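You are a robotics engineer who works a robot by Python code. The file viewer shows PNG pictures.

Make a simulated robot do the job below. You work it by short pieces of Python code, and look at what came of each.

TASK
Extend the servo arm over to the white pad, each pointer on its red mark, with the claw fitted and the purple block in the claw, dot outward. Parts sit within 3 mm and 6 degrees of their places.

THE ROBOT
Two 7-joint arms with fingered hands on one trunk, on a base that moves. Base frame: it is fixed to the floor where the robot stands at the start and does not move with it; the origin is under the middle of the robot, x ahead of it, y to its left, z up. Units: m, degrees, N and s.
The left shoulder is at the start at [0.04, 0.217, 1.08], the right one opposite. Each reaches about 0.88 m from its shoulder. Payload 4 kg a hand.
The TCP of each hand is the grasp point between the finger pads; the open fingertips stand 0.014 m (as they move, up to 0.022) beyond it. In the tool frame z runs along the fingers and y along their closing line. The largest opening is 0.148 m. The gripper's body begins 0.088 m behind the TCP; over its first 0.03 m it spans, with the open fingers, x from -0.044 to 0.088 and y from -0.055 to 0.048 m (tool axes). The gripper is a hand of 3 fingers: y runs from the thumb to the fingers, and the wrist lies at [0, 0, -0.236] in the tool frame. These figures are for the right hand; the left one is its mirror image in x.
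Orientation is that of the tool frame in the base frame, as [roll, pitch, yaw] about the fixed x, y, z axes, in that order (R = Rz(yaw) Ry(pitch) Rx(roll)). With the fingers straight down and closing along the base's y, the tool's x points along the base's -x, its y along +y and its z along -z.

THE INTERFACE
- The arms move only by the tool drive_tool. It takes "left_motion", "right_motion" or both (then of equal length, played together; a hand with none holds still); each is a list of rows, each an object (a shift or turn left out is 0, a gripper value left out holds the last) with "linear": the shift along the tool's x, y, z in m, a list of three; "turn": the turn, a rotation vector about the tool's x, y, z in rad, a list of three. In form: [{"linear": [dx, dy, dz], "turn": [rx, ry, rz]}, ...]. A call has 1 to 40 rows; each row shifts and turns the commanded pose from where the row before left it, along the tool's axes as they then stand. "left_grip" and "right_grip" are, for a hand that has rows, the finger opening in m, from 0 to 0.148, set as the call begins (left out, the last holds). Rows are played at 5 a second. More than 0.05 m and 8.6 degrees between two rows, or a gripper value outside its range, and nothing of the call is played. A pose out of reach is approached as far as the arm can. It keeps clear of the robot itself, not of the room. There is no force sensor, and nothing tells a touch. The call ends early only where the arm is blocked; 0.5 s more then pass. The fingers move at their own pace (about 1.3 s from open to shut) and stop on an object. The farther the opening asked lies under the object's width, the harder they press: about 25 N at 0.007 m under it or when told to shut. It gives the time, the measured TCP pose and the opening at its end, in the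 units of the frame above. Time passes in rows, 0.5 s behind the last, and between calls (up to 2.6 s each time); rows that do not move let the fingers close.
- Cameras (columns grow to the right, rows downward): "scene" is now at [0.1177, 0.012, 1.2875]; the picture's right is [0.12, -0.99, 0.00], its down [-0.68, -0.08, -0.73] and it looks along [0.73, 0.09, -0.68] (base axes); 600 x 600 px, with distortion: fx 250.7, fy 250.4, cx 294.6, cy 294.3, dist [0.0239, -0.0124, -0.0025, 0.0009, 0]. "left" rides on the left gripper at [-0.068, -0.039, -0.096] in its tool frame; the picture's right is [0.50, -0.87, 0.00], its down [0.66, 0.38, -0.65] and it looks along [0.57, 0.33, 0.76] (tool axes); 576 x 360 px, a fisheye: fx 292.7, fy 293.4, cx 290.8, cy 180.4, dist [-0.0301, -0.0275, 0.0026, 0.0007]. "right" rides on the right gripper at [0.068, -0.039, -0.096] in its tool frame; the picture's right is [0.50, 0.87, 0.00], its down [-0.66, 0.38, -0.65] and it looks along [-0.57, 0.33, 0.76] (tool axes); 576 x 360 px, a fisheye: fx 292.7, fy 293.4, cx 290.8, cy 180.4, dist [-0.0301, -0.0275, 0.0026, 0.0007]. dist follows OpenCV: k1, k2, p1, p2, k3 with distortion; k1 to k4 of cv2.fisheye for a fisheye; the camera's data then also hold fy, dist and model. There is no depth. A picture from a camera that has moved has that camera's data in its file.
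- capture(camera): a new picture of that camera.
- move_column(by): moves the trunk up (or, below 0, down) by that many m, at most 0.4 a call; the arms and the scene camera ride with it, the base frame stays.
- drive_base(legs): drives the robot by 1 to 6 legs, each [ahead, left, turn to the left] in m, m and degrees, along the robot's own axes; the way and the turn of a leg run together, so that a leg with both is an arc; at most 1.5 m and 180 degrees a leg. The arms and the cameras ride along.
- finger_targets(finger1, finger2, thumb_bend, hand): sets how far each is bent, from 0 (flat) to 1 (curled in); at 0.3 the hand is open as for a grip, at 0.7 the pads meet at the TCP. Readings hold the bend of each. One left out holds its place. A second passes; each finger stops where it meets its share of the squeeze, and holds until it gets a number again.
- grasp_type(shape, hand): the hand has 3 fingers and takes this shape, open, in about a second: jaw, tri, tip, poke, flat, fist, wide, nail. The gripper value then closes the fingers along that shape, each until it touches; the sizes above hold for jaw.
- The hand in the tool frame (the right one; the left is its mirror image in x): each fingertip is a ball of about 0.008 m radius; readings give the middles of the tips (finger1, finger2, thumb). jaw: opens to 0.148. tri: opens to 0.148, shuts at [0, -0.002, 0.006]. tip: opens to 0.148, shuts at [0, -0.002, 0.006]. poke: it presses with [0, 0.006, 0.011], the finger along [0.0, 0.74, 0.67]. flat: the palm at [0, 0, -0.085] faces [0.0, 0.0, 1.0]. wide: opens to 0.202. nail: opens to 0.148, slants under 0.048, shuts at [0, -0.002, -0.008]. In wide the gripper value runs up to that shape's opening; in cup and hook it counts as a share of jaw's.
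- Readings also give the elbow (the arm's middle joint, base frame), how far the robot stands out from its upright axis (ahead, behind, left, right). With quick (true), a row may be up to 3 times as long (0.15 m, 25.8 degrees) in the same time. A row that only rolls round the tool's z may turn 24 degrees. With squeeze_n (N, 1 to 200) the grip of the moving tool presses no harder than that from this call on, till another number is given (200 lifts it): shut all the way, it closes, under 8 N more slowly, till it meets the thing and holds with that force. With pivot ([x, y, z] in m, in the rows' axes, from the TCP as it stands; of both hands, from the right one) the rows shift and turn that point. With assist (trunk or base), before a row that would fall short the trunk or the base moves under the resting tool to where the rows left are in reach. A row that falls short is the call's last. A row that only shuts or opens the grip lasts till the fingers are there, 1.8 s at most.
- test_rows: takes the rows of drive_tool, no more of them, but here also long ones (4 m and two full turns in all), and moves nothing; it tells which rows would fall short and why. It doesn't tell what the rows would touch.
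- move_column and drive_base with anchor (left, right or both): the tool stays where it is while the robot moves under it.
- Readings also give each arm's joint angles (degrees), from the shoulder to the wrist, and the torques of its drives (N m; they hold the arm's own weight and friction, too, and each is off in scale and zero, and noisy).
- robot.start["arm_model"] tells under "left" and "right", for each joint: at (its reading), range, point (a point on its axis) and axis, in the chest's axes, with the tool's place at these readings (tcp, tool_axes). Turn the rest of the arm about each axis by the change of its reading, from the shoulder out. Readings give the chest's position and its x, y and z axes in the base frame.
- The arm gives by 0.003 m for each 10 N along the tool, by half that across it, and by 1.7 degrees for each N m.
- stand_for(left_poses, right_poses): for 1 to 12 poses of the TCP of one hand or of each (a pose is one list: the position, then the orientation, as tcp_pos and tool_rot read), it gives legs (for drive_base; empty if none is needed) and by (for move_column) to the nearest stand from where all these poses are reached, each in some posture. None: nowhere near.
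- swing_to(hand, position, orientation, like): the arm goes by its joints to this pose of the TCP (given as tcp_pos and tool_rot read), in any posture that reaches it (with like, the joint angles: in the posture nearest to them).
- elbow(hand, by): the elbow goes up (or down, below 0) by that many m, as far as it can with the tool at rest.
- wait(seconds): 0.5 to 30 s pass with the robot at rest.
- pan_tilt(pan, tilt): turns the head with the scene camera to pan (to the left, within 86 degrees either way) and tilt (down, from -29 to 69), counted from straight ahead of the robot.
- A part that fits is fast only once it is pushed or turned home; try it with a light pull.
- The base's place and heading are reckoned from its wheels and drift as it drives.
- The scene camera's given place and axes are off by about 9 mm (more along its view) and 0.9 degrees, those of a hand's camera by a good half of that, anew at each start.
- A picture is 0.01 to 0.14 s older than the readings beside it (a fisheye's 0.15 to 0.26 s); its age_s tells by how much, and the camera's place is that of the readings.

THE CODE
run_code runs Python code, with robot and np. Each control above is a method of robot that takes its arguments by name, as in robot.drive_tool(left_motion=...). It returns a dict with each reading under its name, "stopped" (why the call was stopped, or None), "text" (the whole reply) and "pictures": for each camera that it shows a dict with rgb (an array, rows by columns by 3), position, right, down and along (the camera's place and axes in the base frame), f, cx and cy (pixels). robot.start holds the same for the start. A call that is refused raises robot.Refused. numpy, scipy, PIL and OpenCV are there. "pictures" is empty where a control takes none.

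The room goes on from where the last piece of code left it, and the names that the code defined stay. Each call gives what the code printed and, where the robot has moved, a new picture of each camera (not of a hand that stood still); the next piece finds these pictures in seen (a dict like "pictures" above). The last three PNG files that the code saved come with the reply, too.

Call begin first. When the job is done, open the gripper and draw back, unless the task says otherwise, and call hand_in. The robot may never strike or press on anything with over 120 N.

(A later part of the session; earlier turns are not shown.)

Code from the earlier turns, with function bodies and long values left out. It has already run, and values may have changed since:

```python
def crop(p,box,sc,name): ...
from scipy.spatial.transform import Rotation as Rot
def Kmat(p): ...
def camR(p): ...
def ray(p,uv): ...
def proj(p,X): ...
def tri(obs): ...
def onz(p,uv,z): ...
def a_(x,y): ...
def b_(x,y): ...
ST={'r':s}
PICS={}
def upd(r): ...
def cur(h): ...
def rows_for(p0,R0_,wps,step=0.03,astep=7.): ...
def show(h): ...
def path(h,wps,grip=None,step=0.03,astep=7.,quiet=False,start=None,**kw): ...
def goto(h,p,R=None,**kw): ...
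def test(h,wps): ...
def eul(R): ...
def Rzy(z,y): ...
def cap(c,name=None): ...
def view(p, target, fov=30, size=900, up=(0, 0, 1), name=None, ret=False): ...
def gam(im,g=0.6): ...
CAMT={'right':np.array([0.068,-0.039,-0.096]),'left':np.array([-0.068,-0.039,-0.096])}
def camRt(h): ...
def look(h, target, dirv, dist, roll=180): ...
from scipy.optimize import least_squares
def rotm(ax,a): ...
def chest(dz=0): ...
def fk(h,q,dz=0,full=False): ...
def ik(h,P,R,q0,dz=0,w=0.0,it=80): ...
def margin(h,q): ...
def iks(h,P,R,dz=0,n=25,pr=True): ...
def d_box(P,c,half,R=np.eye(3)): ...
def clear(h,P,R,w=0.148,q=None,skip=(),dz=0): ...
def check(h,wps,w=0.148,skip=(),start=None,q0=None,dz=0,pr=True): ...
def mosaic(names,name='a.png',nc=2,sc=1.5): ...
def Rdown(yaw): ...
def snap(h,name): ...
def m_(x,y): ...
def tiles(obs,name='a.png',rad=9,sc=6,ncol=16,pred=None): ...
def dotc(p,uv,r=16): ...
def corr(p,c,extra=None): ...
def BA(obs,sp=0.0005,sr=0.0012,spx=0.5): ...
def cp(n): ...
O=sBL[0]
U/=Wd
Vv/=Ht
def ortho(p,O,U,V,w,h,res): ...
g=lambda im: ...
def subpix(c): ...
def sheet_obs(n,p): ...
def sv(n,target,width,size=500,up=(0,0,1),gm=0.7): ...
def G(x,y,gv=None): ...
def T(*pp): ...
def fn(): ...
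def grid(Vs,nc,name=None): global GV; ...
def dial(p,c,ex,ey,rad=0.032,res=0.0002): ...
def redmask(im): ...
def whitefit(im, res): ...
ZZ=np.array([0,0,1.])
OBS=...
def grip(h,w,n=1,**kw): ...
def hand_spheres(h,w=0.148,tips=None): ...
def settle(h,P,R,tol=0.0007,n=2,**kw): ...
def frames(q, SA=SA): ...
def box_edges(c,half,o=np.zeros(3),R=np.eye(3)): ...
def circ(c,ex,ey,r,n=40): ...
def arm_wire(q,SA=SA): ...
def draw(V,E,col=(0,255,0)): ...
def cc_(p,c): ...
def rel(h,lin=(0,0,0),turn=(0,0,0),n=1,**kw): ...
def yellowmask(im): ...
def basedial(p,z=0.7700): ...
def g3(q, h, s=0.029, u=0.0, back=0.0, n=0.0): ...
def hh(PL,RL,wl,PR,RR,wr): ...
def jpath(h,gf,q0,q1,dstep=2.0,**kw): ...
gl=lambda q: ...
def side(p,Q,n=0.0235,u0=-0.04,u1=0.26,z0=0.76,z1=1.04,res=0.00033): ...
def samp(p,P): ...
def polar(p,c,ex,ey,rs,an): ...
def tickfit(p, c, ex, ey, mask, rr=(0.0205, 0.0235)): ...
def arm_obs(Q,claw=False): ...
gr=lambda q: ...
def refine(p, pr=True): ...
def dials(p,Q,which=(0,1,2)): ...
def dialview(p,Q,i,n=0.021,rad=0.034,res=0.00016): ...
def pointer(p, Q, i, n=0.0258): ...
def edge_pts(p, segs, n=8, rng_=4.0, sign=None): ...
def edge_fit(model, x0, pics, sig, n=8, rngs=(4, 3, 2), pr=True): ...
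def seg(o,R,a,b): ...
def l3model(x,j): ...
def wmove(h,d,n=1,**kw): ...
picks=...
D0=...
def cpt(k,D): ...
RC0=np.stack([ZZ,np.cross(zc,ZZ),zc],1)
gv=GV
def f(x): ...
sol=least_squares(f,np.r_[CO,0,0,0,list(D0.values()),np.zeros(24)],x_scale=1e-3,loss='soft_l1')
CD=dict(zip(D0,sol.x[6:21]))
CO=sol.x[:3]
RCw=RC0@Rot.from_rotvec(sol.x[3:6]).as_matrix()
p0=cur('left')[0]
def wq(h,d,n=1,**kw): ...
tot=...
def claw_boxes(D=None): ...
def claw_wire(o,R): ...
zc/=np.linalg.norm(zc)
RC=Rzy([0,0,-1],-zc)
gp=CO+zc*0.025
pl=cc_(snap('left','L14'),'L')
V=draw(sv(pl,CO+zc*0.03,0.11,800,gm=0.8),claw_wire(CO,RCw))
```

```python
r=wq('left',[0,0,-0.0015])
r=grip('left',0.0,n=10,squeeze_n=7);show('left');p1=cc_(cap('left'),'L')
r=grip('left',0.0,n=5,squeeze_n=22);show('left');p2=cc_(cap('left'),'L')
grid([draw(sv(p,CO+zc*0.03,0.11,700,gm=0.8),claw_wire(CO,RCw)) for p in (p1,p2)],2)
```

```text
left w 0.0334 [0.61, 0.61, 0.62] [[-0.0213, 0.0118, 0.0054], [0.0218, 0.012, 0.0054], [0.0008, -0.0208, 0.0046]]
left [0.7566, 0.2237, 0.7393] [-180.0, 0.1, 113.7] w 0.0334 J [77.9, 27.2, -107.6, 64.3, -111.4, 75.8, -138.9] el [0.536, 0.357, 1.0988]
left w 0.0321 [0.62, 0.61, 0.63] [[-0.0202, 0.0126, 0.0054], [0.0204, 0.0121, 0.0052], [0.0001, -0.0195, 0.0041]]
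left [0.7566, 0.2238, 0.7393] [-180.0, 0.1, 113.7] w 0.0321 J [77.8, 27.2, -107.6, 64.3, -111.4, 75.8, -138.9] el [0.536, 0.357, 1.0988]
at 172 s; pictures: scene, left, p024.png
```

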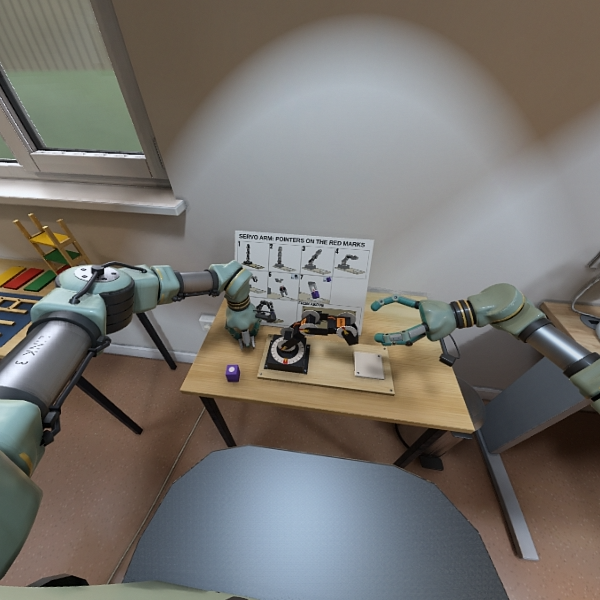

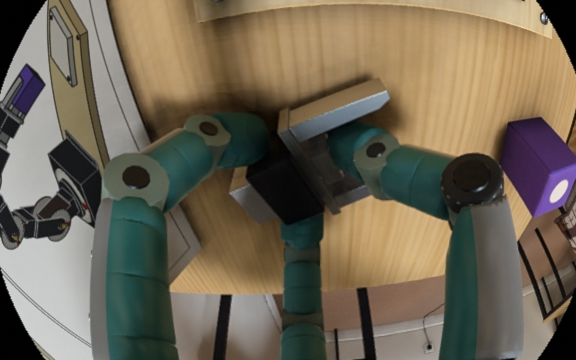

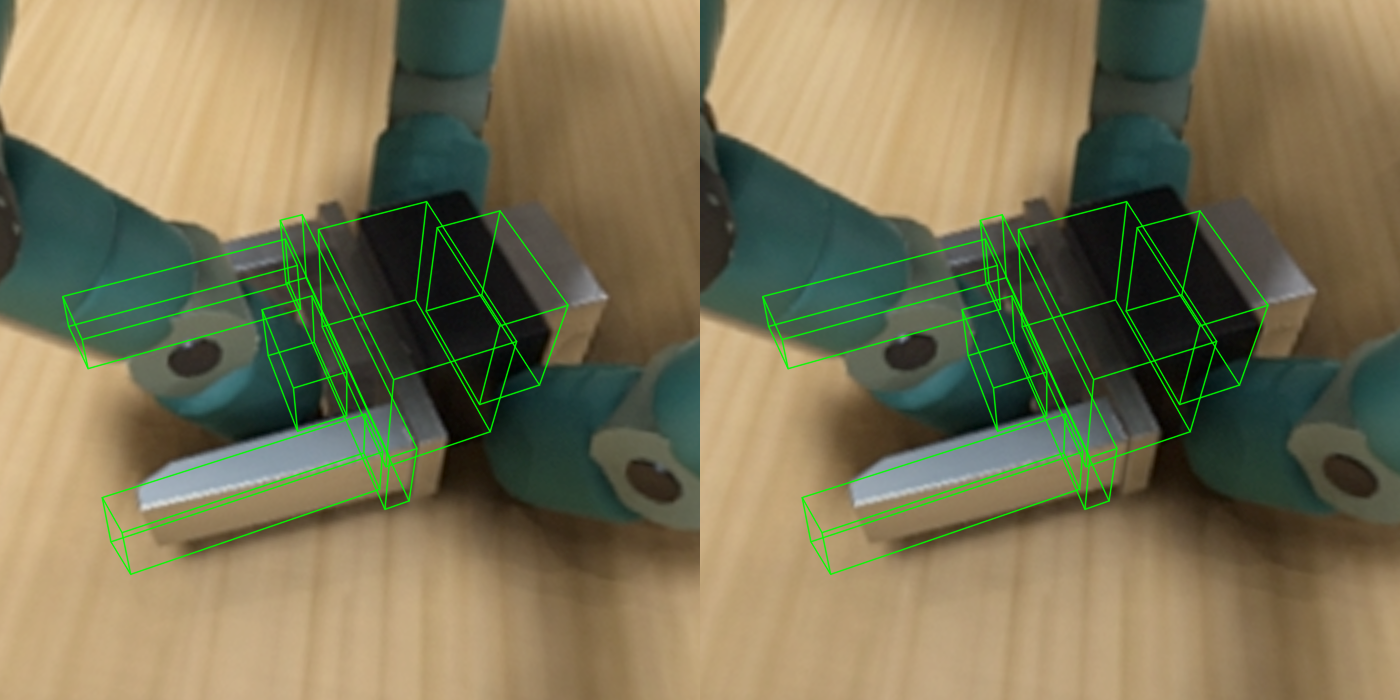

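```python
r=wmove('left',[0,0,0.03],n=4);r=wmove('left',[-0.02,0.01,0.08],n=4);print(r['left_fingertips'],r['left_width'])
del OBS['claw']
def toolcam(p,h):
    # the hand camera in its tool frame (calibrated), with the picture
    q=dict(p);q['position']=CAMT[h].copy();Rc=camRt(h);q['right'],q['down'],q['along']=Rc.T
    return q
pl=snap('left','L15');P,R=cur('left');print(R.inv().apply(pl['position']-P),(R.as_matrix().T@camR(pl)),camRt('left'))
def visible(p,X,boxes):
    # boxes: (centre,half,o,R); True where the line from the camera to X is free
    ok=np.ones(len(X),bool);C=p['position']
    for c,h,o,R in boxes:
        a=(C-o)@R-c;b=(X-o)@R-c;d=b-a;d=np.where(np.abs(d)<1e-9,1e-9,d);hh_=h-0.0003
        t1=(-hh_-a)/d;t2=(hh_-a)/d;tn=np.minimum(t1,t2).max(1);tf=np.maximum(t1,t2).min(1)
        ok&=~((tn<tf)&(tn<1)&(tf>0))
    return ok
def sph_free(p,X,S):
    C=p['position'];d=X-C;L=np.linalg.norm(d,axis=1);d=d/L[:,None];v=S[:,:3]-C;t=np.clip(d@v.T,0,L[:,None]);dist=np.linalg.norm(d[:,None]*t[...,None]-v[None],axis=2)
    return (dist>S[:,3]).all(1)
def hand_S(h,pad=0.0025,r=None):
    r=r or ST['r'];P=np.array(r[h+'_tcp_pos']);R=Rot.from_euler('xyz',r[h+'_tool_rot'],degrees=True);S=[]
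    for tp in r[h+'_fingertips']:
        tp=np.array(tp);rr=np.hypot(tp[0],tp[1]);d=tp[:2]/rr;b=np.array([0.033,-0.092]);t=np.array([rr,tp[2]])
        L=np.linalg.norm(t-b);e=(t-b)/L;hh_=np.sqrt(max(0.0565**2-(L/2)**2,0));kn=(b+t)/2+hh_*np.array([e[1],-e[0]])
        for u in np.linspace(0,1,10):q=b+(kn-b)*u;S.append(np.r_[d*q[0],q[1],0.0095+pad])
        for u in np.linspace(0,1,12)[1:]:q=kn+(t-kn)*u;S.append(np.r_[d*q[0],q[1],0.0085+pad])
    S=np.array(S);S[:,:3]=R.apply(S[:,:3])+P;return S
def pieces(E,L=0.004):
    out=[]
    for e in E:
        n=max(1,int(round((np.linalg.norm(e[1]-e[0])-0.002)/L)));d=e[1]-e[0];m=0.001/np.linalg.norm(d)
        ts=np.linspace(m,1-m,n+1);out+=[(e[0]+d*ts[i],e[0]+d*ts[i+1]) for i in range(n)]
    return np.array(out)
def rigid_fit(boxes,o,R,pics,occ_s=None,occ_b=(),edges=None,sig=(0.004,0.06),rngs=(5,3,2),pr=True):
    E=pieces(edges if edges is not None else [e for c,h in boxes for e in box_edges(c,h)],0.003)
    for it,rg in enumerate(rngs):
        W=E@R.T+o;mid=W.mean(1);sel=[]
        for j,p in enumerate(pics):
            v=visible(p,mid,[(c,h,o,R) for c,h in boxes]+list(occ_b))
            if occ_s is not None:v&=sph_free(p,mid,occ_s)
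            sel.append(E[v])
        cen=E.mean((0,1));o0,R0_=o,R
        def pose(x):Rn=R0_@Rot.from_rotvec(x[3:]).as_matrix();return o0+R0_@(x[:3]+cen)-Rn@cen,Rn
        def model(x,j):on,Rn=pose(x);return sel[j]@Rn.T+on
        x,M=edge_fit(model,np.zeros(6),pics,np.r_[[sig[0]]*3,[sig[1]]*3],n=1,rngs=(rg,),pr=pr and it==len(rngs)-1);o,R=pose(x)
    return o,R,[s_@R.T+o for s_ in sel]
pl=cc_(pl,'L');Rm=R.as_matrix()
RH=np.array([[0,0,-1],[-1,0,0],[0,-1,0.]]).T;RH[:,1]=np.cross(RH[:,2],RH[:,0]);OH=np.array([0,0.0318,0.006])
o,Rc,Wd_=rigid_fit(claw_boxes(),P+Rm@OH,Rm@RH,[pl],hand_S('left'))
OH=Rm.T@(o-P);RHn=Rm.T@Rc;print(OH,np.degrees(Rot.from_matrix(RHn@RH.T).as_rotvec()));RH0=RH;RH=RHn
grid([draw(sv(pl,o+Rc[:,2]*0.03,0.10,900,gm=0.7),Wd_[0])],1)
```

```text
left [0.7574, 0.2242, 0.7701] [-179.8, 0.1, 113.8] w 0.032 J [81.4, 28.7, -108.0, 68.2, -111.2, 78.5, -138.1] el [0.5368, 0.3651, 1.1187]
left [0.7338, 0.232, 0.8493] [-179.9, 0.1, 113.8] w 0.0259 J [90.8, 35.1, -108.8, 81.9, -111.4, 85.1, -134.9] el [0.5254, 0.4044, 1.171]
[[-0.0062, 0.004, -0.0015], [0.0058, 0.004, -0.0027], [-0.0002, -0.006, -0.0015]] 0.0259
[-0.0703 -0.0354 -0.0977] [[ 0.5008  0.6553  0.5655]
 [-0.8656  0.3795  0.3267]
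 [-0.0004 -0.6532  0.7573]] [[ 0.499   0.6708  0.5487]
 [-0.8666  0.3873  0.3147]
 [-0.0014 -0.6325  0.7746]]
edge fit [ 0.0002 -0.0001 -0.0003 -0.0176 -0.0212 -0.0048] n [41] med px 0.79
[-0.004   0.0321  0.0005] [-4.7027 -4.9446  3.9618]
at 175 s; pictures: scene, left, p025.png
```

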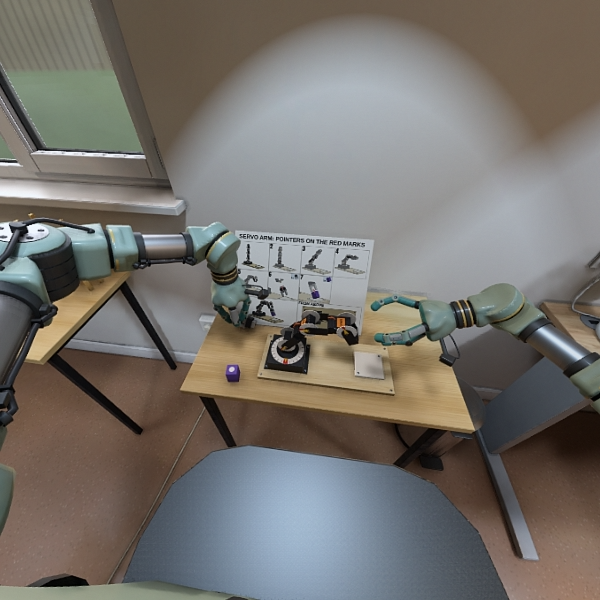

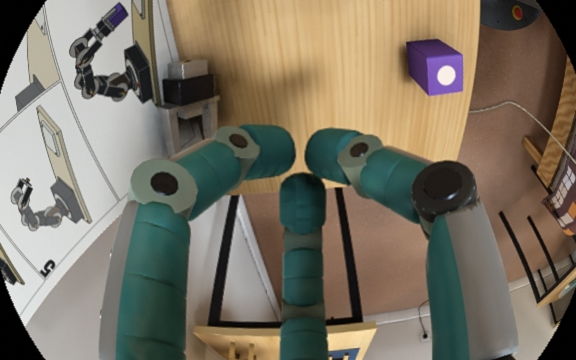

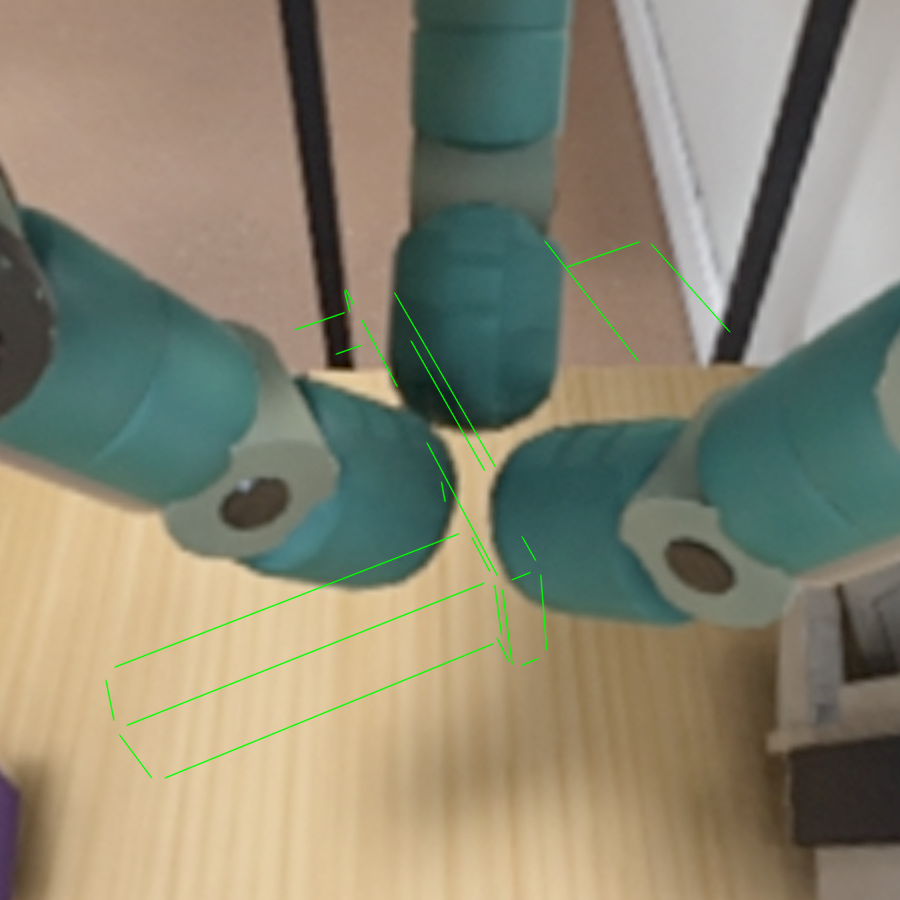

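```python
r=grip('left',0.12,n=6,squeeze_n=10)
snap('left','L16')
r=goto('left',[0.755,0.25,0.86],Rdown(-20));snap('left','L17')
r=goto('left',[0.75,0.235,0.85],Rdown(-95));snap('left','L18')
ps=cc_(cap('scene'),'S')
grid([sv(n,[0.82,0.245,0.735],0.14,600,gm=0.8) for n in ('L16','L17','L18')]+[sv(ps,[0.80,0.2,0.75],0.3,600)],2)
```

```text
left w 0.1184 [0.38, 0.38, 0.38] [[-0.059, 0.0348, 0.0058], [0.0584, 0.0342, 0.0063], [0.0005, -0.0681, 0.0055]]
left [0.7573, 0.2511, 0.8605] [-179.9, 0.0, 160.1] w 0.1184 J [89.6, 34.8, -104.9, 75.1, -112.7, 89.3, -96.3] el [0.5277, 0.4003, 1.1675]
left [0.7509, 0.2346, 0.8498] [179.9, -0.1, 85.0] w 0.1184 J [92.2, 32.9, -111.6, 77.2, -107.8, 83.4, -166.3] el [0.5302, 0.3893, 1.1801]
at 183 s; pictures: scene, left, p026.png
```

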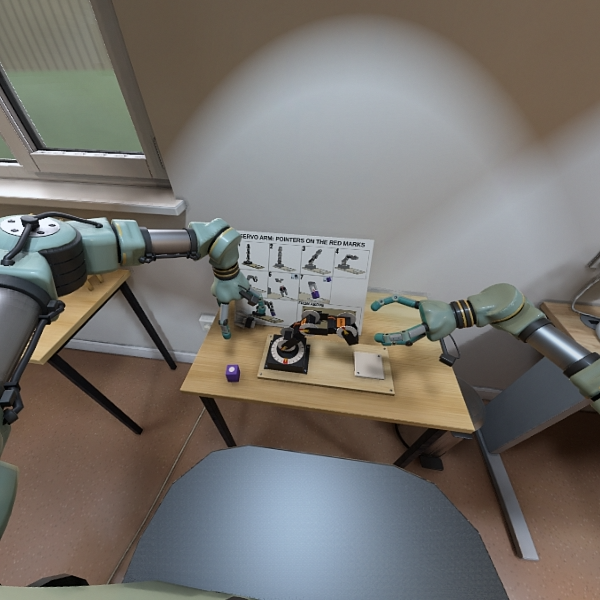

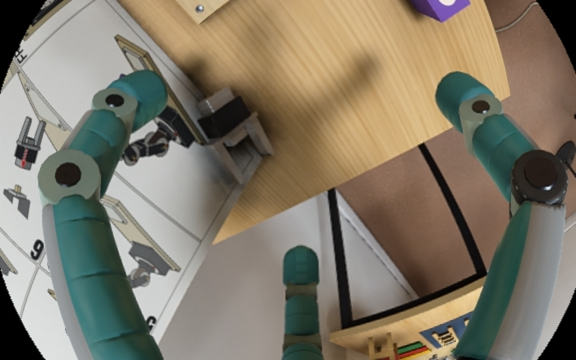

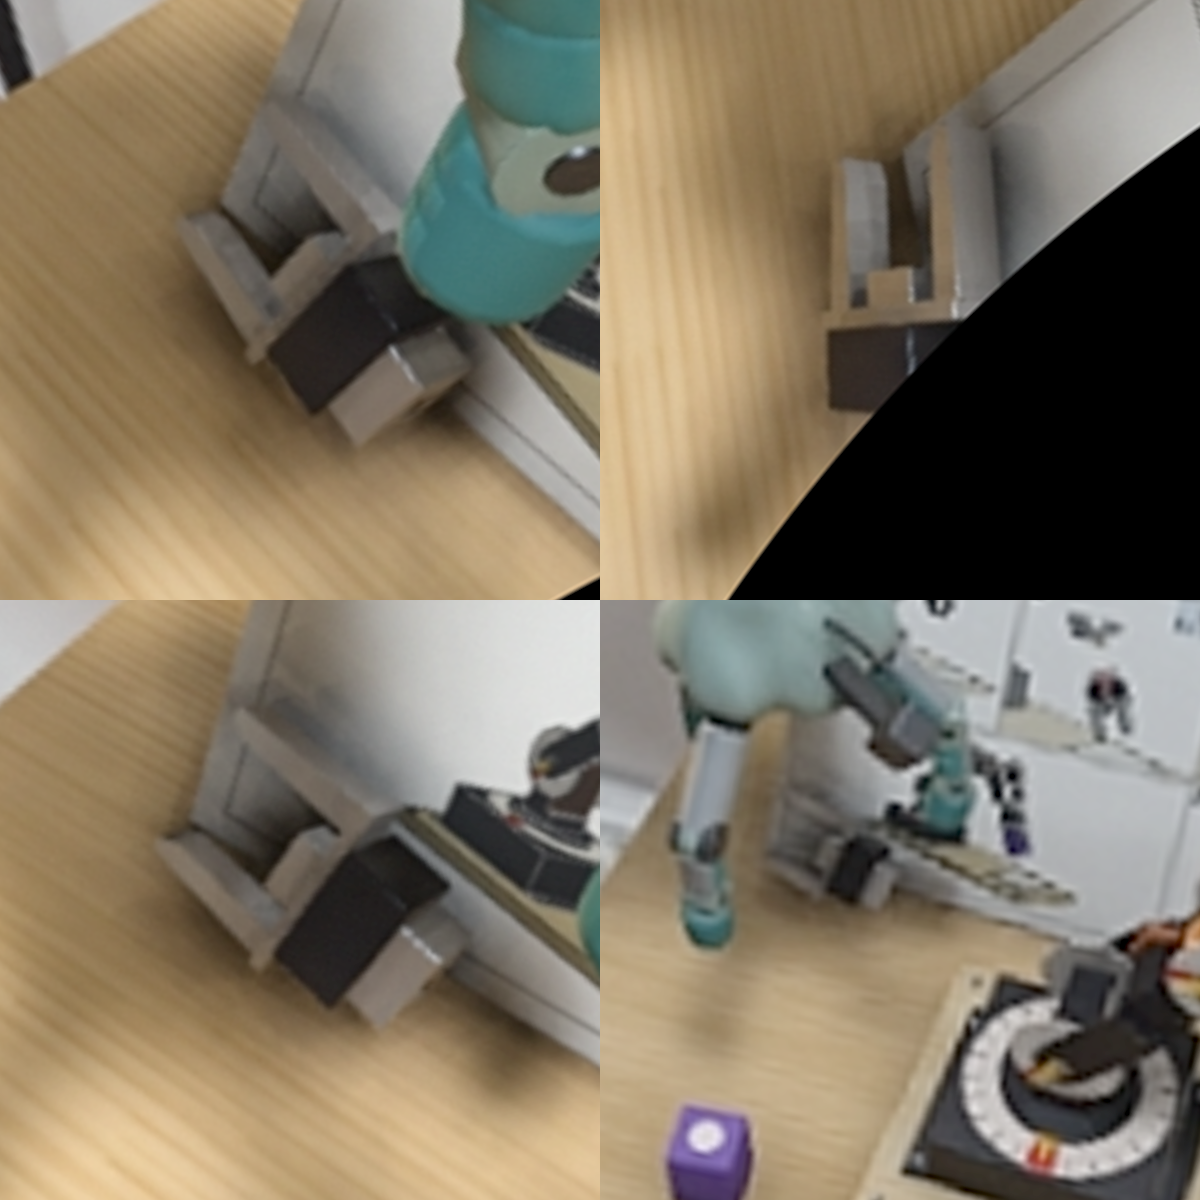

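```python
def pose_from_picks(picks,o0,R0_,gv=None,ptf=None):
    gv=gv or GV;ptf=ptf or (lambda k:cpt(k,CD))
    def f(x):
        R=R0_@Rot.from_rotvec(x[3:]).as_matrix();r=[]
        for k,pp in picks.items():
            for q in pp:
                V,uv=G(*q,gv);r.append((proj(V,o0+x[:3]+R@ptf(k))[0]-uv)/2)
        return np.concatenate(r)
    sol=least_squares(f,np.zeros(6),x_scale=1e-3,loss='soft_l1');print('med px',np.median(np.abs(sol.fun))*2)
    return o0+sol.x[:3],R0_@Rot.from_rotvec(sol.x[3:]).as_matrix()
pk={'bF-':[(268,345),(275,952),(829,331)],'bF+':[(357,263),(361,846),(910,328)],'bB+':[(398,334),(412,913)],'bB-':[(314,416),(332,1007),(829,409)],'sF-':[(329,402),(345,998)],'sF+':[(391,346),(403,925)],'sB+':[(417,386),(444,962)],'sB-':[(359,447),(378,1029)],'j-':[(182,222),(160,845)],'pF-':[(247,352),(823,312)]}
CO,RCw=pose_from_picks(pk,np.array([0.83,0.21,0.745]),np.array([[-0.88,0,0.48],[0.48,0,0.88],[0,1,0]]).T);print(CO,RCw)
print('sheet');refine(ps);refine(cc_(PICS['S3'],'S'))
print(onz(cp('L16'),dotc(PICS['L16'],(446,75))[0],0.763) if 0 else onz(cp('L15'),dotc(PICS['L15'],(446,75))[0],0.763))
grid([draw(sv(n,[0.82,0.245,0.735],0.12,500,gm=0.8),claw_wire(CO,RCw)) for n in ('L16','L17','L18')],3)
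for s_ in (0.02,0.055):
    print(s_,[(CO+RCw@np.array(v+(s_,))).round(4) for v in [(0,0),(0,-0.015),(0.0055,-0.015),(0,0.015)]])
```

```text
med px 2.5339391535871982
[0.8159 0.2069 0.7399] [[-0.7887  0.5873  0.1944]
 [ 0.057  -0.2439  0.9681]
 [ 0.616   0.7746  0.1589]]
sheet
refine 14 [-0.   0.   0.4] [-0.02 -0.01 -0.02] rms 0.09
refine 15 [-0.  -0.   0.9] [-0.    0.01 -0.01] rms 0.10
[0.6351 0.2263 0.763 ]
0.02 [array([0.8198, 0.2262, 0.7431]), array([0.811 , 0.2299, 0.7315]), array([0.8067, 0.2302, 0.7349]), array([0.8286, 0.2226, 0.7547])]
0.055 [array([0.8266, 0.2601, 0.7487]), array([0.8178, 0.2638, 0.737 ]), array([0.8135, 0.2641, 0.7404]), array([0.8354, 0.2565, 0.7603])]
at 183 s; pictures: p027.png
```

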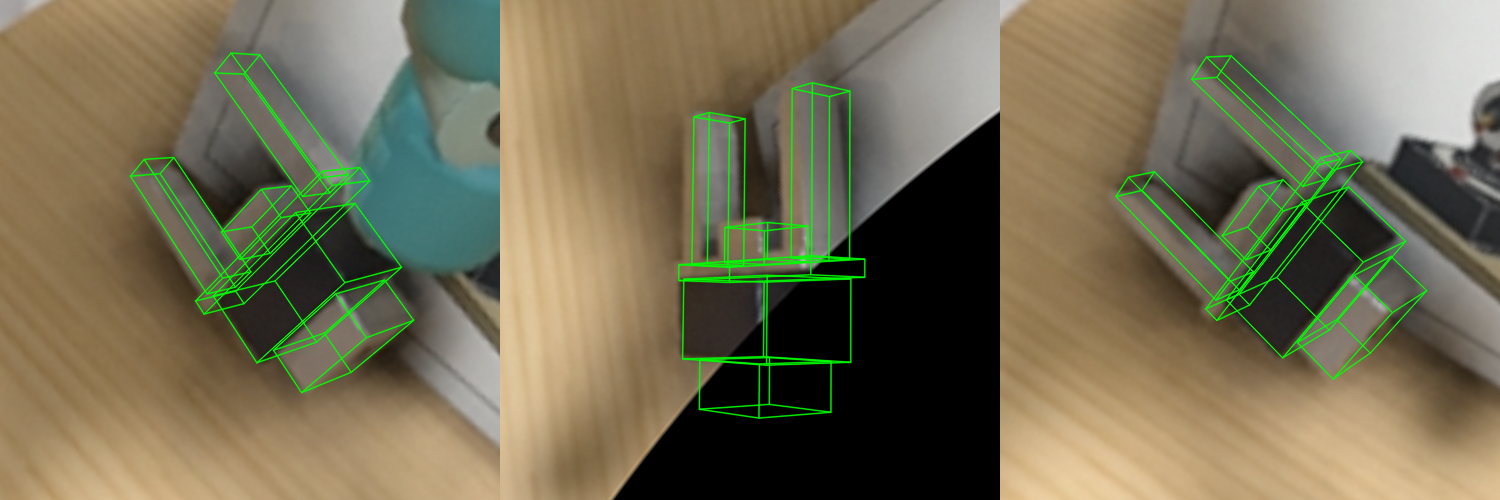

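```python
Rg_=RCw@Rot.from_rotvec([0,0,0]).as_matrix()
o0=np.array([0.819,0.207,0.744]);R0_=np.array([[-0.88,0,0.48],[0.48,0,0.88],[0,1,0]]).T
Vs=[sv(n,[0.82,0.245,0.74],0.10,650,gm=0.8) for n in ('L15','L17','L18')];grid(Vs,3)
```

```text
at 183 s; pictures: p028.png
```

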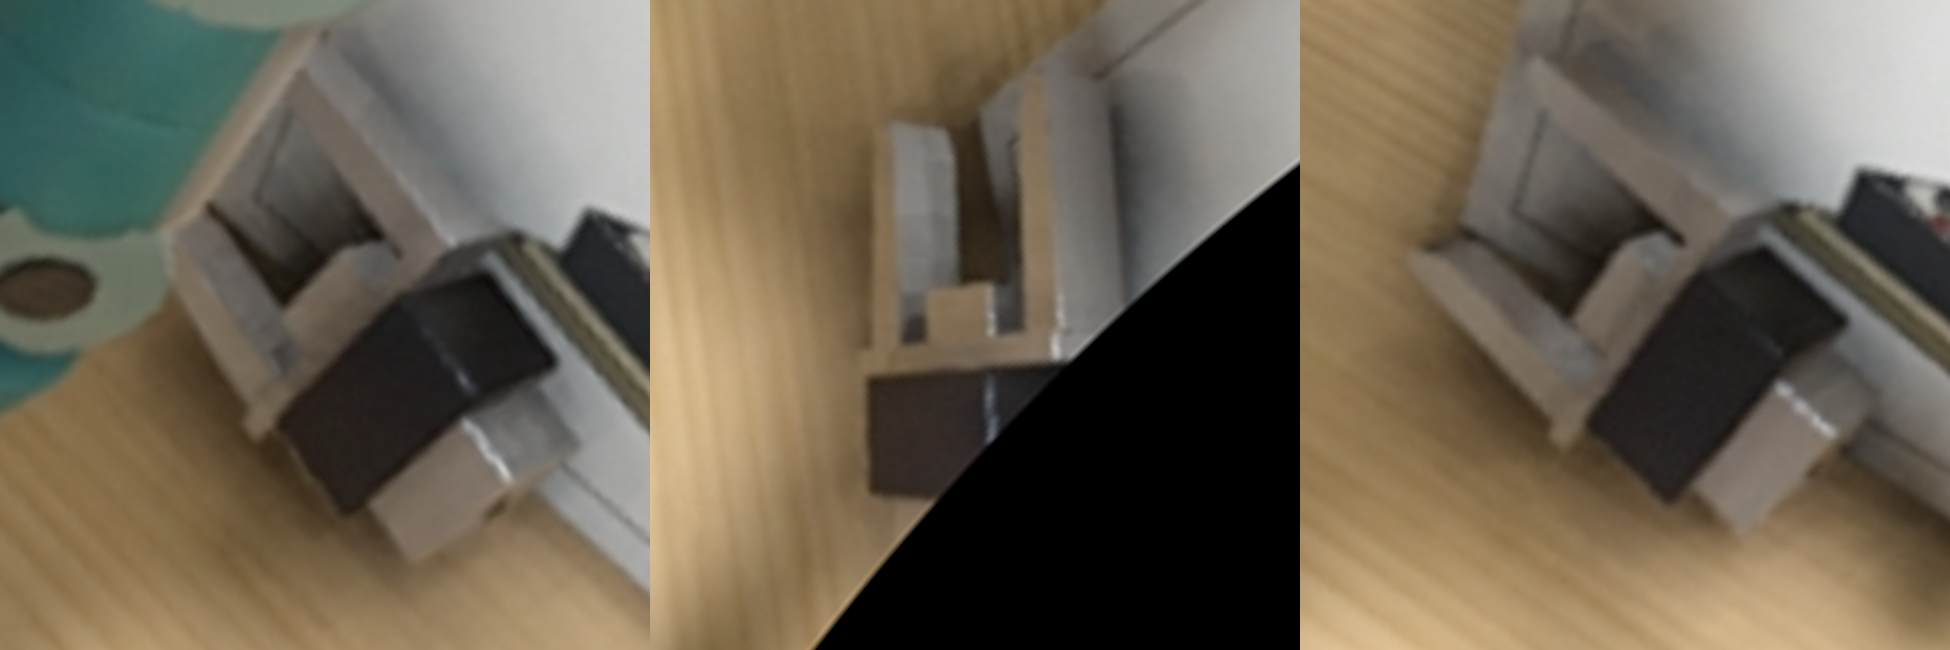

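```python
pk={'bF-':[(277,422),(868,377),(1588,418)],'bF+':[(404,298),(988,370),(1716,268)],'bB+':[(472,396),(1784,359)],'bB-':[(345,517),(869,494),(1669,504)],'sF-':[(366,506),(1695,488)],'sF+':[(464,419),(1778,381)],'sB+':[(510,481),(1835,436)],'sB-':[(414,562),(1742,540)],'j-':[(877,124),(1408,258)],'j+':[(1040,70),(1534,56),(300,66)],'pF-':[(864,353),(1550,430),(245,424)],'pF+':[(1059,335),(452,243)],'st-':[(928,289)],'st+':[(991,285),(347,246),(1622,243)]}
CO,RCw=pose_from_picks(pk,o0,R0_);print(CO,RCw)
grid([draw(sv(n,[0.82,0.245,0.74],0.10,500,gm=0.8),claw_wire(CO,RCw)) for n in ('L15','L17','L18')],3)
for s_ in (0.02,0.055):
    print(s_,[(CO+RCw@np.array(v+(s_,))).round(4) for v in [(0,0),(0,-0.015),(0.0055,-0.015),(0,0.015)]])
Ns=np.cross(U,Vv);Ns*=-np.sign(Ns[0]);print('sheet normal',Ns,'dist',[(CO+RCw@np.array(v)-O)@Ns for v in [(0,0,0),(0,0.02,0.07),(0,-0.02,0.07),(-0.012,0.015,0.03)]], 'lowest',min(e[:,2].min() for e in claw_wire(CO,RCw)))
```

```text
med px 4.490523566615849
[0.8175 0.2079 0.7378] [[-0.8129  0.5707  0.1357]
 [-0.0125 -0.2482  0.9686]
 [ 0.5864  0.7857  0.2089]]
0.02 [array([0.8202, 0.2272, 0.742 ]), array([0.8116, 0.231 , 0.7302]), array([0.8071, 0.2309, 0.7334]), array([0.8287, 0.2235, 0.7538])]
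0.055 [array([0.8249, 0.2611, 0.7493]), array([0.8164, 0.2649, 0.7375]), array([0.8119, 0.2648, 0.7407]), array([0.8335, 0.2574, 0.7611])]
sheet normal [-0.8781  0.0265  0.4777] dist [np.float64(0.01966992695225292), np.float64(0.017460171971469554), np.float64(0.022753114556063082), np.float64(0.0059489939726606175)] lowest 0.7208067806725214
at 183 s; pictures: p029.png
```

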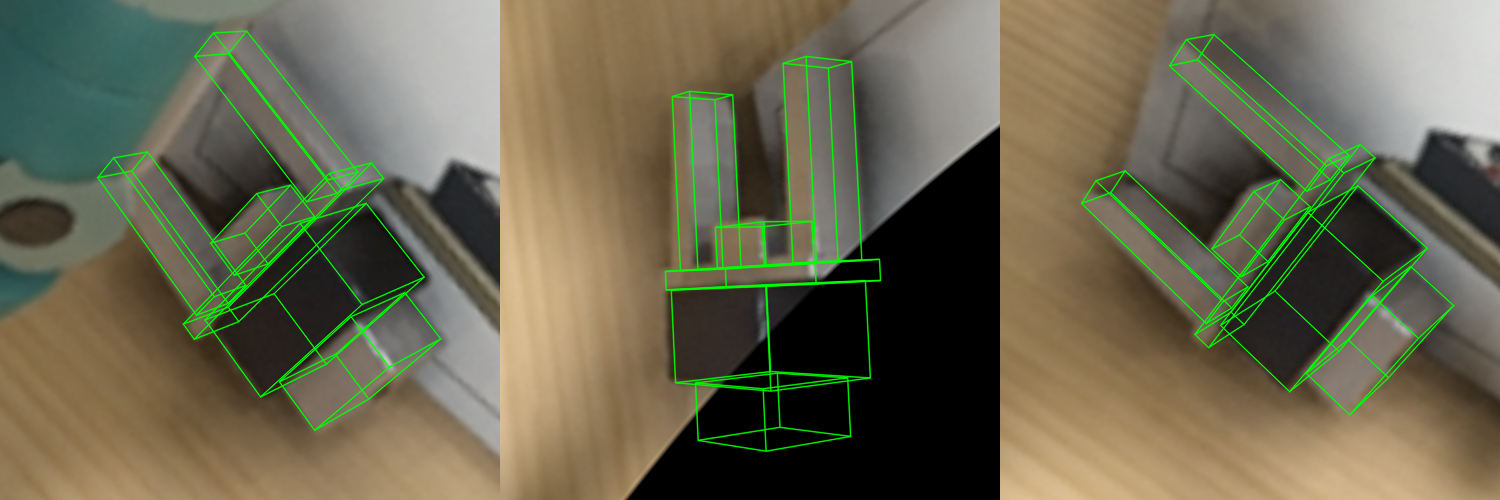

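```python
Rd=Rzy([0.47,0,-0.883],[0,1,0])
r=goto('left',[0.75,0.27,0.86],Rdown(0))
r=upd(robot.finger_targets(finger1=0.68,finger2=0.68,thumb_bend=0.42,hand='left'));print(r['left_fingertips'],r['left_bend'])
th=np.array(r['left_fingertips'][2])
tipW=np.array([0.8265,0.2595,0.742]);Pd=tipW-Rd.apply(th);zd=Rd.apply([0,0,1])
print(Pd);check('left',[(Pd-zd*0.05,Rd),(Pd,Rd),(Pd+[-0.05,0,-0.002],Rd)],w=0.02)
r=goto('left',Pd-zd*0.04,Rd,step=0.02);settle('left',Pd-zd*0.04,Rd,n=1);print(ST['r']['left_fingertips'])
pl=cc_(snap('left','L19'),'L')
V=draw(sv(pl,[0.82,0.25,0.75],0.12,700,gm=0.8,up=(0,1,0)),claw_wire(CO,RCw));P,R=cur('left');t_=P+R.apply(ST['r']['left_fingertips'][2]);print(t_)
draw(V,[np.array([t_,t_+zd*0.04]),circ(t_+zd*0.04,V['right'],V['down'],0.008),circ(t_,V['right'],V['down'],0.008)],(255,0,0));grid([V],1)
```

```text
left [0.7497, 0.2696, 0.8593] [179.9, -0.1, -179.9] w 0.1184 J [88.7, 37.9, -102.3, 77.4, -115.6, 91.8, -77.8] el [0.5157, 0.4162, 1.1585]
[[-0.0402, 0.0234, 0.0085], [0.0396, 0.0238, 0.0088], [-0.0007, -0.0599, 0.0067]] [0.48, 0.48, 0.43]
[0.8227 0.3194 0.7476]
0 [0.799 0.319 0.792] clear ('sheet', 0.042) ikerr 0.0000 q [  76.   47. -101.   84. -137.   57.  -53.] m 27
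1 [0.823 0.319 0.748] clear ('table', 0.004) ikerr 0.0000 q [  72.   41. -101.   72. -132.   50.  -56.] m 32
2 [0.773 0.319 0.746] clear ('table', 0.002) ikerr 0.0000 q [  71.   48. -101.   86. -143.   54.  -46.] m 21
left [0.8036, 0.3216, 0.7864] [-180.0, 28.2, -179.9] w 0.0532 J [73.3, 47.1, -96.1, 84.2, -138.9, 58.9, -54.6] el [0.4698, 0.4636, 1.0953]
left [0.8054, 0.3182, 0.7809] [-180.0, 28.2, -179.9] w 0.0519 J [72.8, 46.5, -96.1, 83.7, -139.3, 58.6, -54.1] el [0.4672, 0.4606, 1.0904]
[[-0.0097, 0.0055, 0.0065], [0.0109, 0.0065, 0.0065], [-0.0007, -0.0599, 0.0067]]
[0.8091 0.2582 0.7753]
at 191 s; pictures: scene, left, p030.png
```

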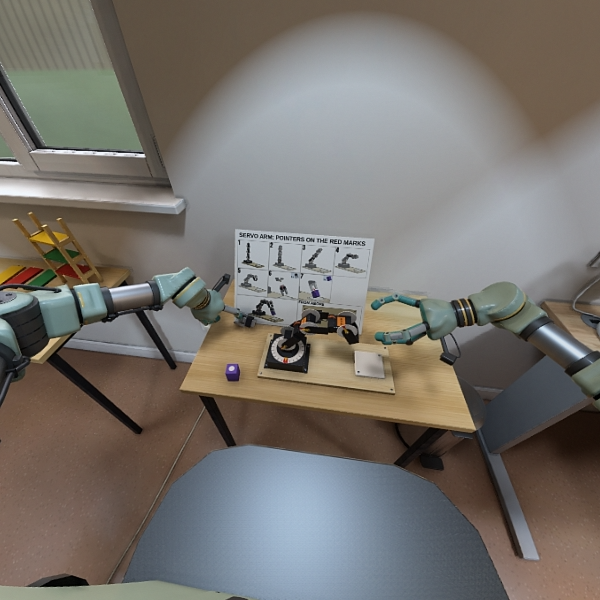

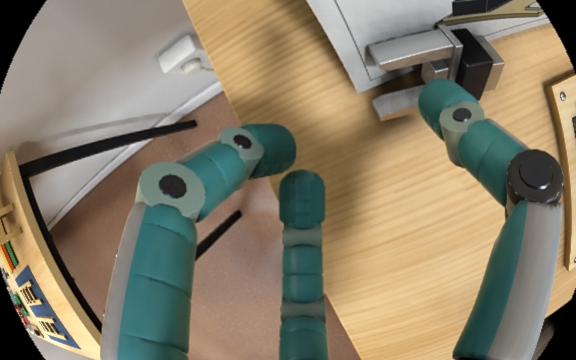

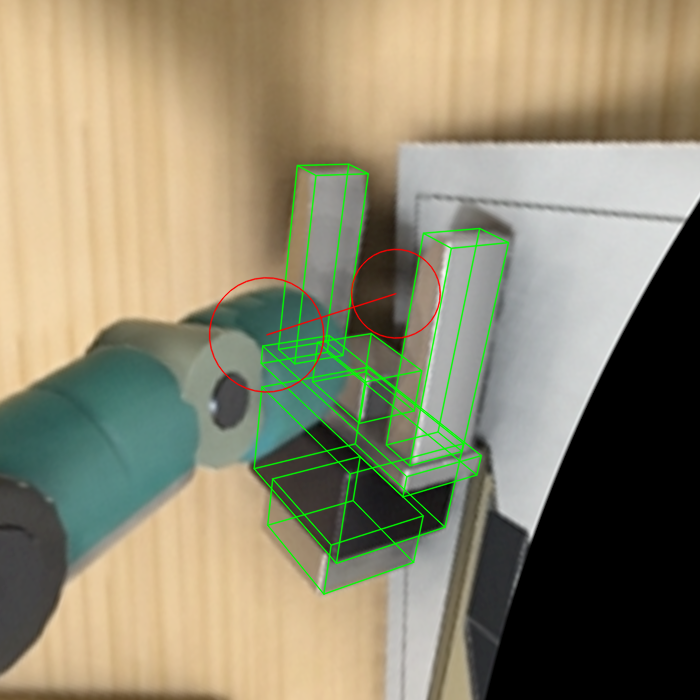

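```python
r=wmove('left',[-0.001,0.004,0.0],n=1)
r=rel('left',lin=(0,0,0.033),n=8)
pl=cc_(snap('left','L20'),'L');P,R=cur('left');t_=P+R.apply(ST['r']['left_fingertips'][2]);print(t_,ST['r']['left_fingertips'])
V=draw(sv(pl,[0.82,0.25,0.75],0.12,600,gm=0.8,up=(0,1,0)),claw_wire(CO,RCw));grid([V],1)
```

```text
left [0.8044, 0.3229, 0.7807] [-180.0, 28.2, -179.9] w 0.0519 J [72.8, 46.9, -96.1, 83.7, -139.0, 58.4, -54.6] el [0.4682, 0.4623, 1.0883]
left [0.8179, 0.323, 0.7508] [-180.0, 28.2, -179.9] w 0.0519 J [69.7, 43.4, -95.3, 75.9, -137.0, 53.9, -56.5] el [0.4759, 0.4459, 1.0705]
[0.8218 0.2629 0.7453] [[-0.0097, 0.0055, 0.0065], [0.0109, 0.0065, 0.0065], [-0.0007, -0.0599, 0.0067]]
at 194 s; pictures: scene, left, p031.png
```

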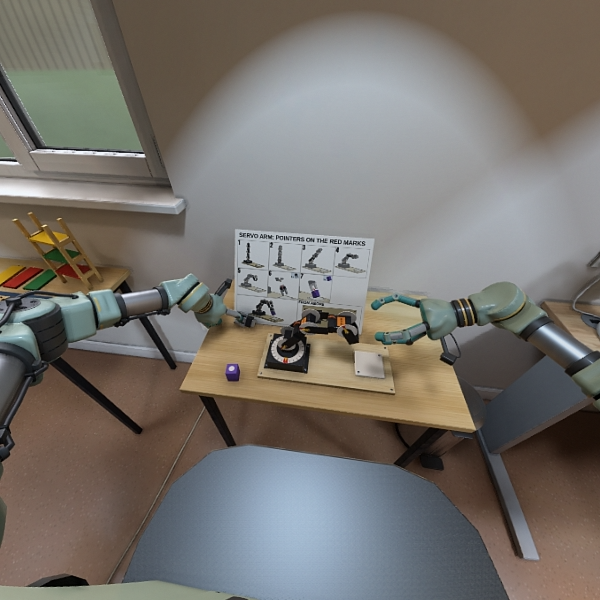

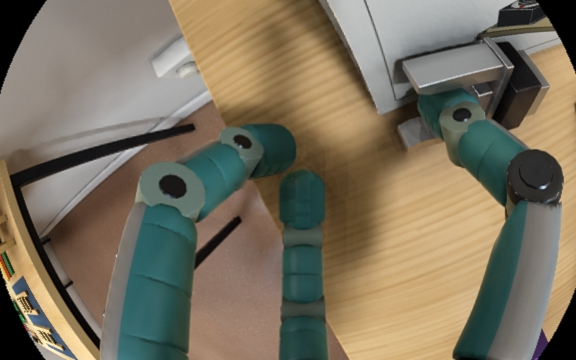

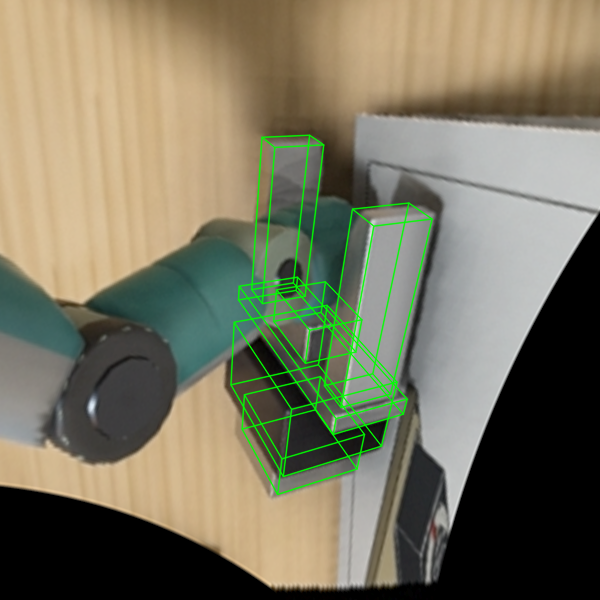

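```python
r=rel('left',lin=(0,0,0.006),n=3)
r=wmove('left',[-0.02,-0.002,-0.001],n=10)
pl=cc_(snap('left','L21'),'L');P,R=cur('left');t_=P+R.apply(ST['r']['left_fingertips'][2]);print(t_,ST['r']['left_fingertips'])
V=draw(sv(pl,[0.81,0.245,0.745],0.12,600,gm=0.8,up=(0,1,0)),claw_wire(CO,RCw));grid([V],1)
```

```text
left [0.8215, 0.3215, 0.7457] [-179.9, 28.2, -179.9] w 0.0544 J [69.1, 42.6, -95.1, 74.1, -136.2, 53.0, -57.3] el [0.478, 0.4413, 1.0693]
left [0.8008, 0.3197, 0.7441] [-179.9, 28.1, -179.9] w 0.052 J [68.5, 45.2, -95.5, 80.2, -140.3, 54.4, -53.0] el [0.4671, 0.4527, 1.0695]
[0.8035 0.257  0.7405] [[-0.0097, 0.0055, 0.0065], [0.0109, 0.0065, 0.0065], [-0.0001, -0.0627, 0.0046]]
at 198 s; pictures: scene, left, p032.png
```

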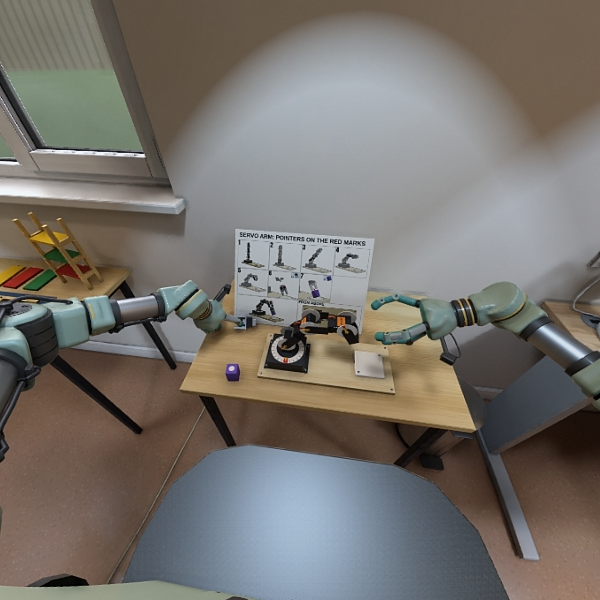

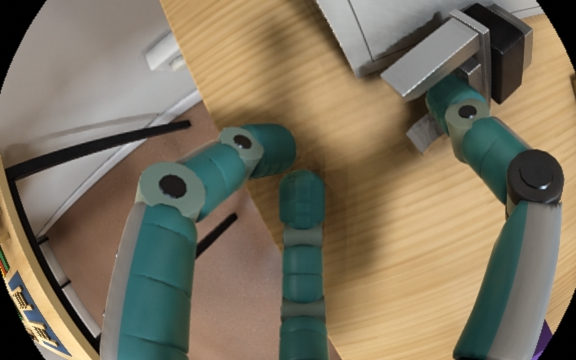

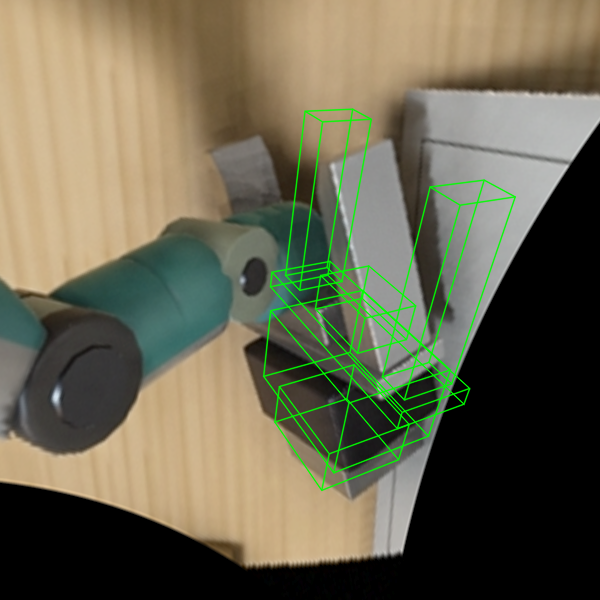

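```python
r=wmove('left',[-0.04,0.0,0.0],n=16)
pl=cc_(snap('left','L22'),'L');P,R=cur('left');t_=P+R.apply(ST['r']['left_fingertips'][2]);print(t_,ST['r']['left_fingertips'])
V=sv(pl,[0.785,0.25,0.745],0.13,600,gm=0.8,up=(0,1,0));grid([V],1)
```

```text
left [0.7607, 0.3203, 0.7455] [-179.9, 28.2, -179.9] w 0.0514 J [67.2, 50.2, -95.9, 90.7, -147.4, 57.4, -46.7] el [0.4422, 0.4773, 1.0708]
[0.7637 0.2598 0.7398] [[-0.0097, 0.0055, 0.0065], [0.0109, 0.0065, 0.0065], [0.0003, -0.0604, 0.0065]]
at 202 s; pictures: scene, left, p033.png
```

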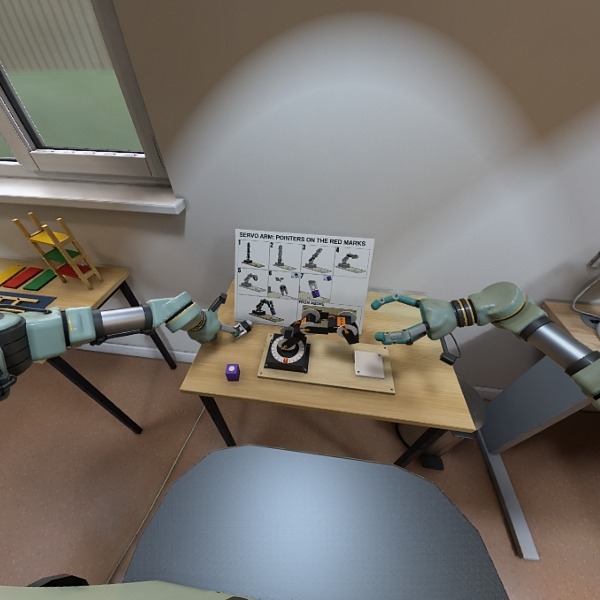

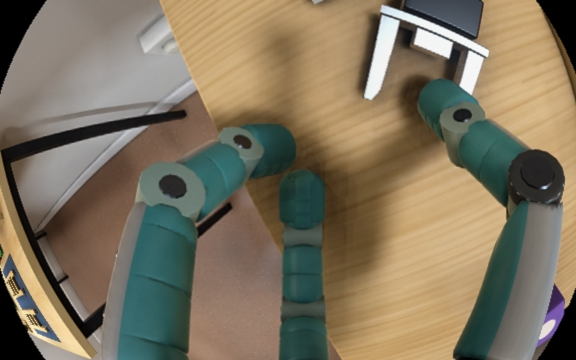

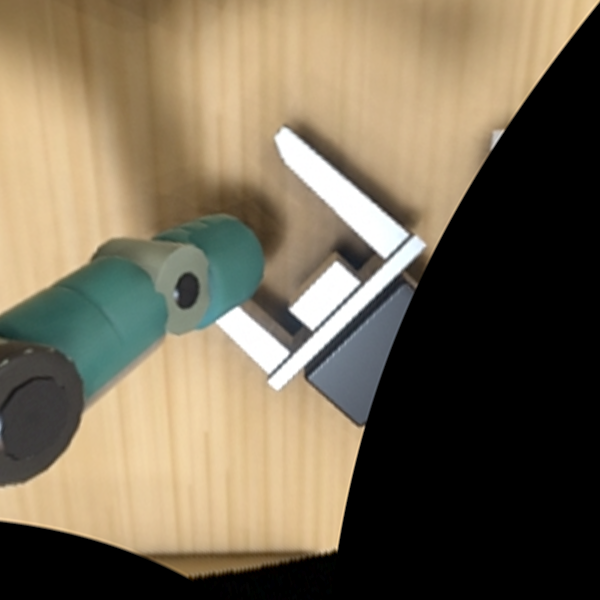

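```python
r=wmove('left',[-0.0,0.003,0.035],n=5)
r=goto('left',[0.775,0.255,0.82],Rdown(-30),grip=0.11);snap('left','L23')
r=goto('left',[0.775,0.25,0.80],Rdown(-85));snap('left','L24')
grid([sv(n,[0.79,0.24,0.735],0.12,700,gm=0.8,up=(1,0,0)) for n in ('L23','L24')],2)
```

```text
left [0.7616, 0.3242, 0.7811] [-179.9, 28.2, -180.0] w 0.0514 J [71.1, 52.4, -95.7, 94.6, -145.3, 61.2, -49.2] el [0.442, 0.4881, 1.0901]
left [0.7761, 0.2526, 0.8192] [-179.9, -0.2, 149.8] w 0.1086 J [86.0, 31.0, -106.0, 66.1, -110.7, 85.6, -110.2] el [0.5354, 0.3819, 1.1416]
left [0.7739, 0.2493, 0.7993] [-179.9, 0.0, 95.3] w 0.1086 J [85.7, 29.7, -110.1, 64.9, -106.8, 80.8, -163.1] el [0.536, 0.3726, 1.1374]
at 208 s; pictures: scene, left, p034.png
```

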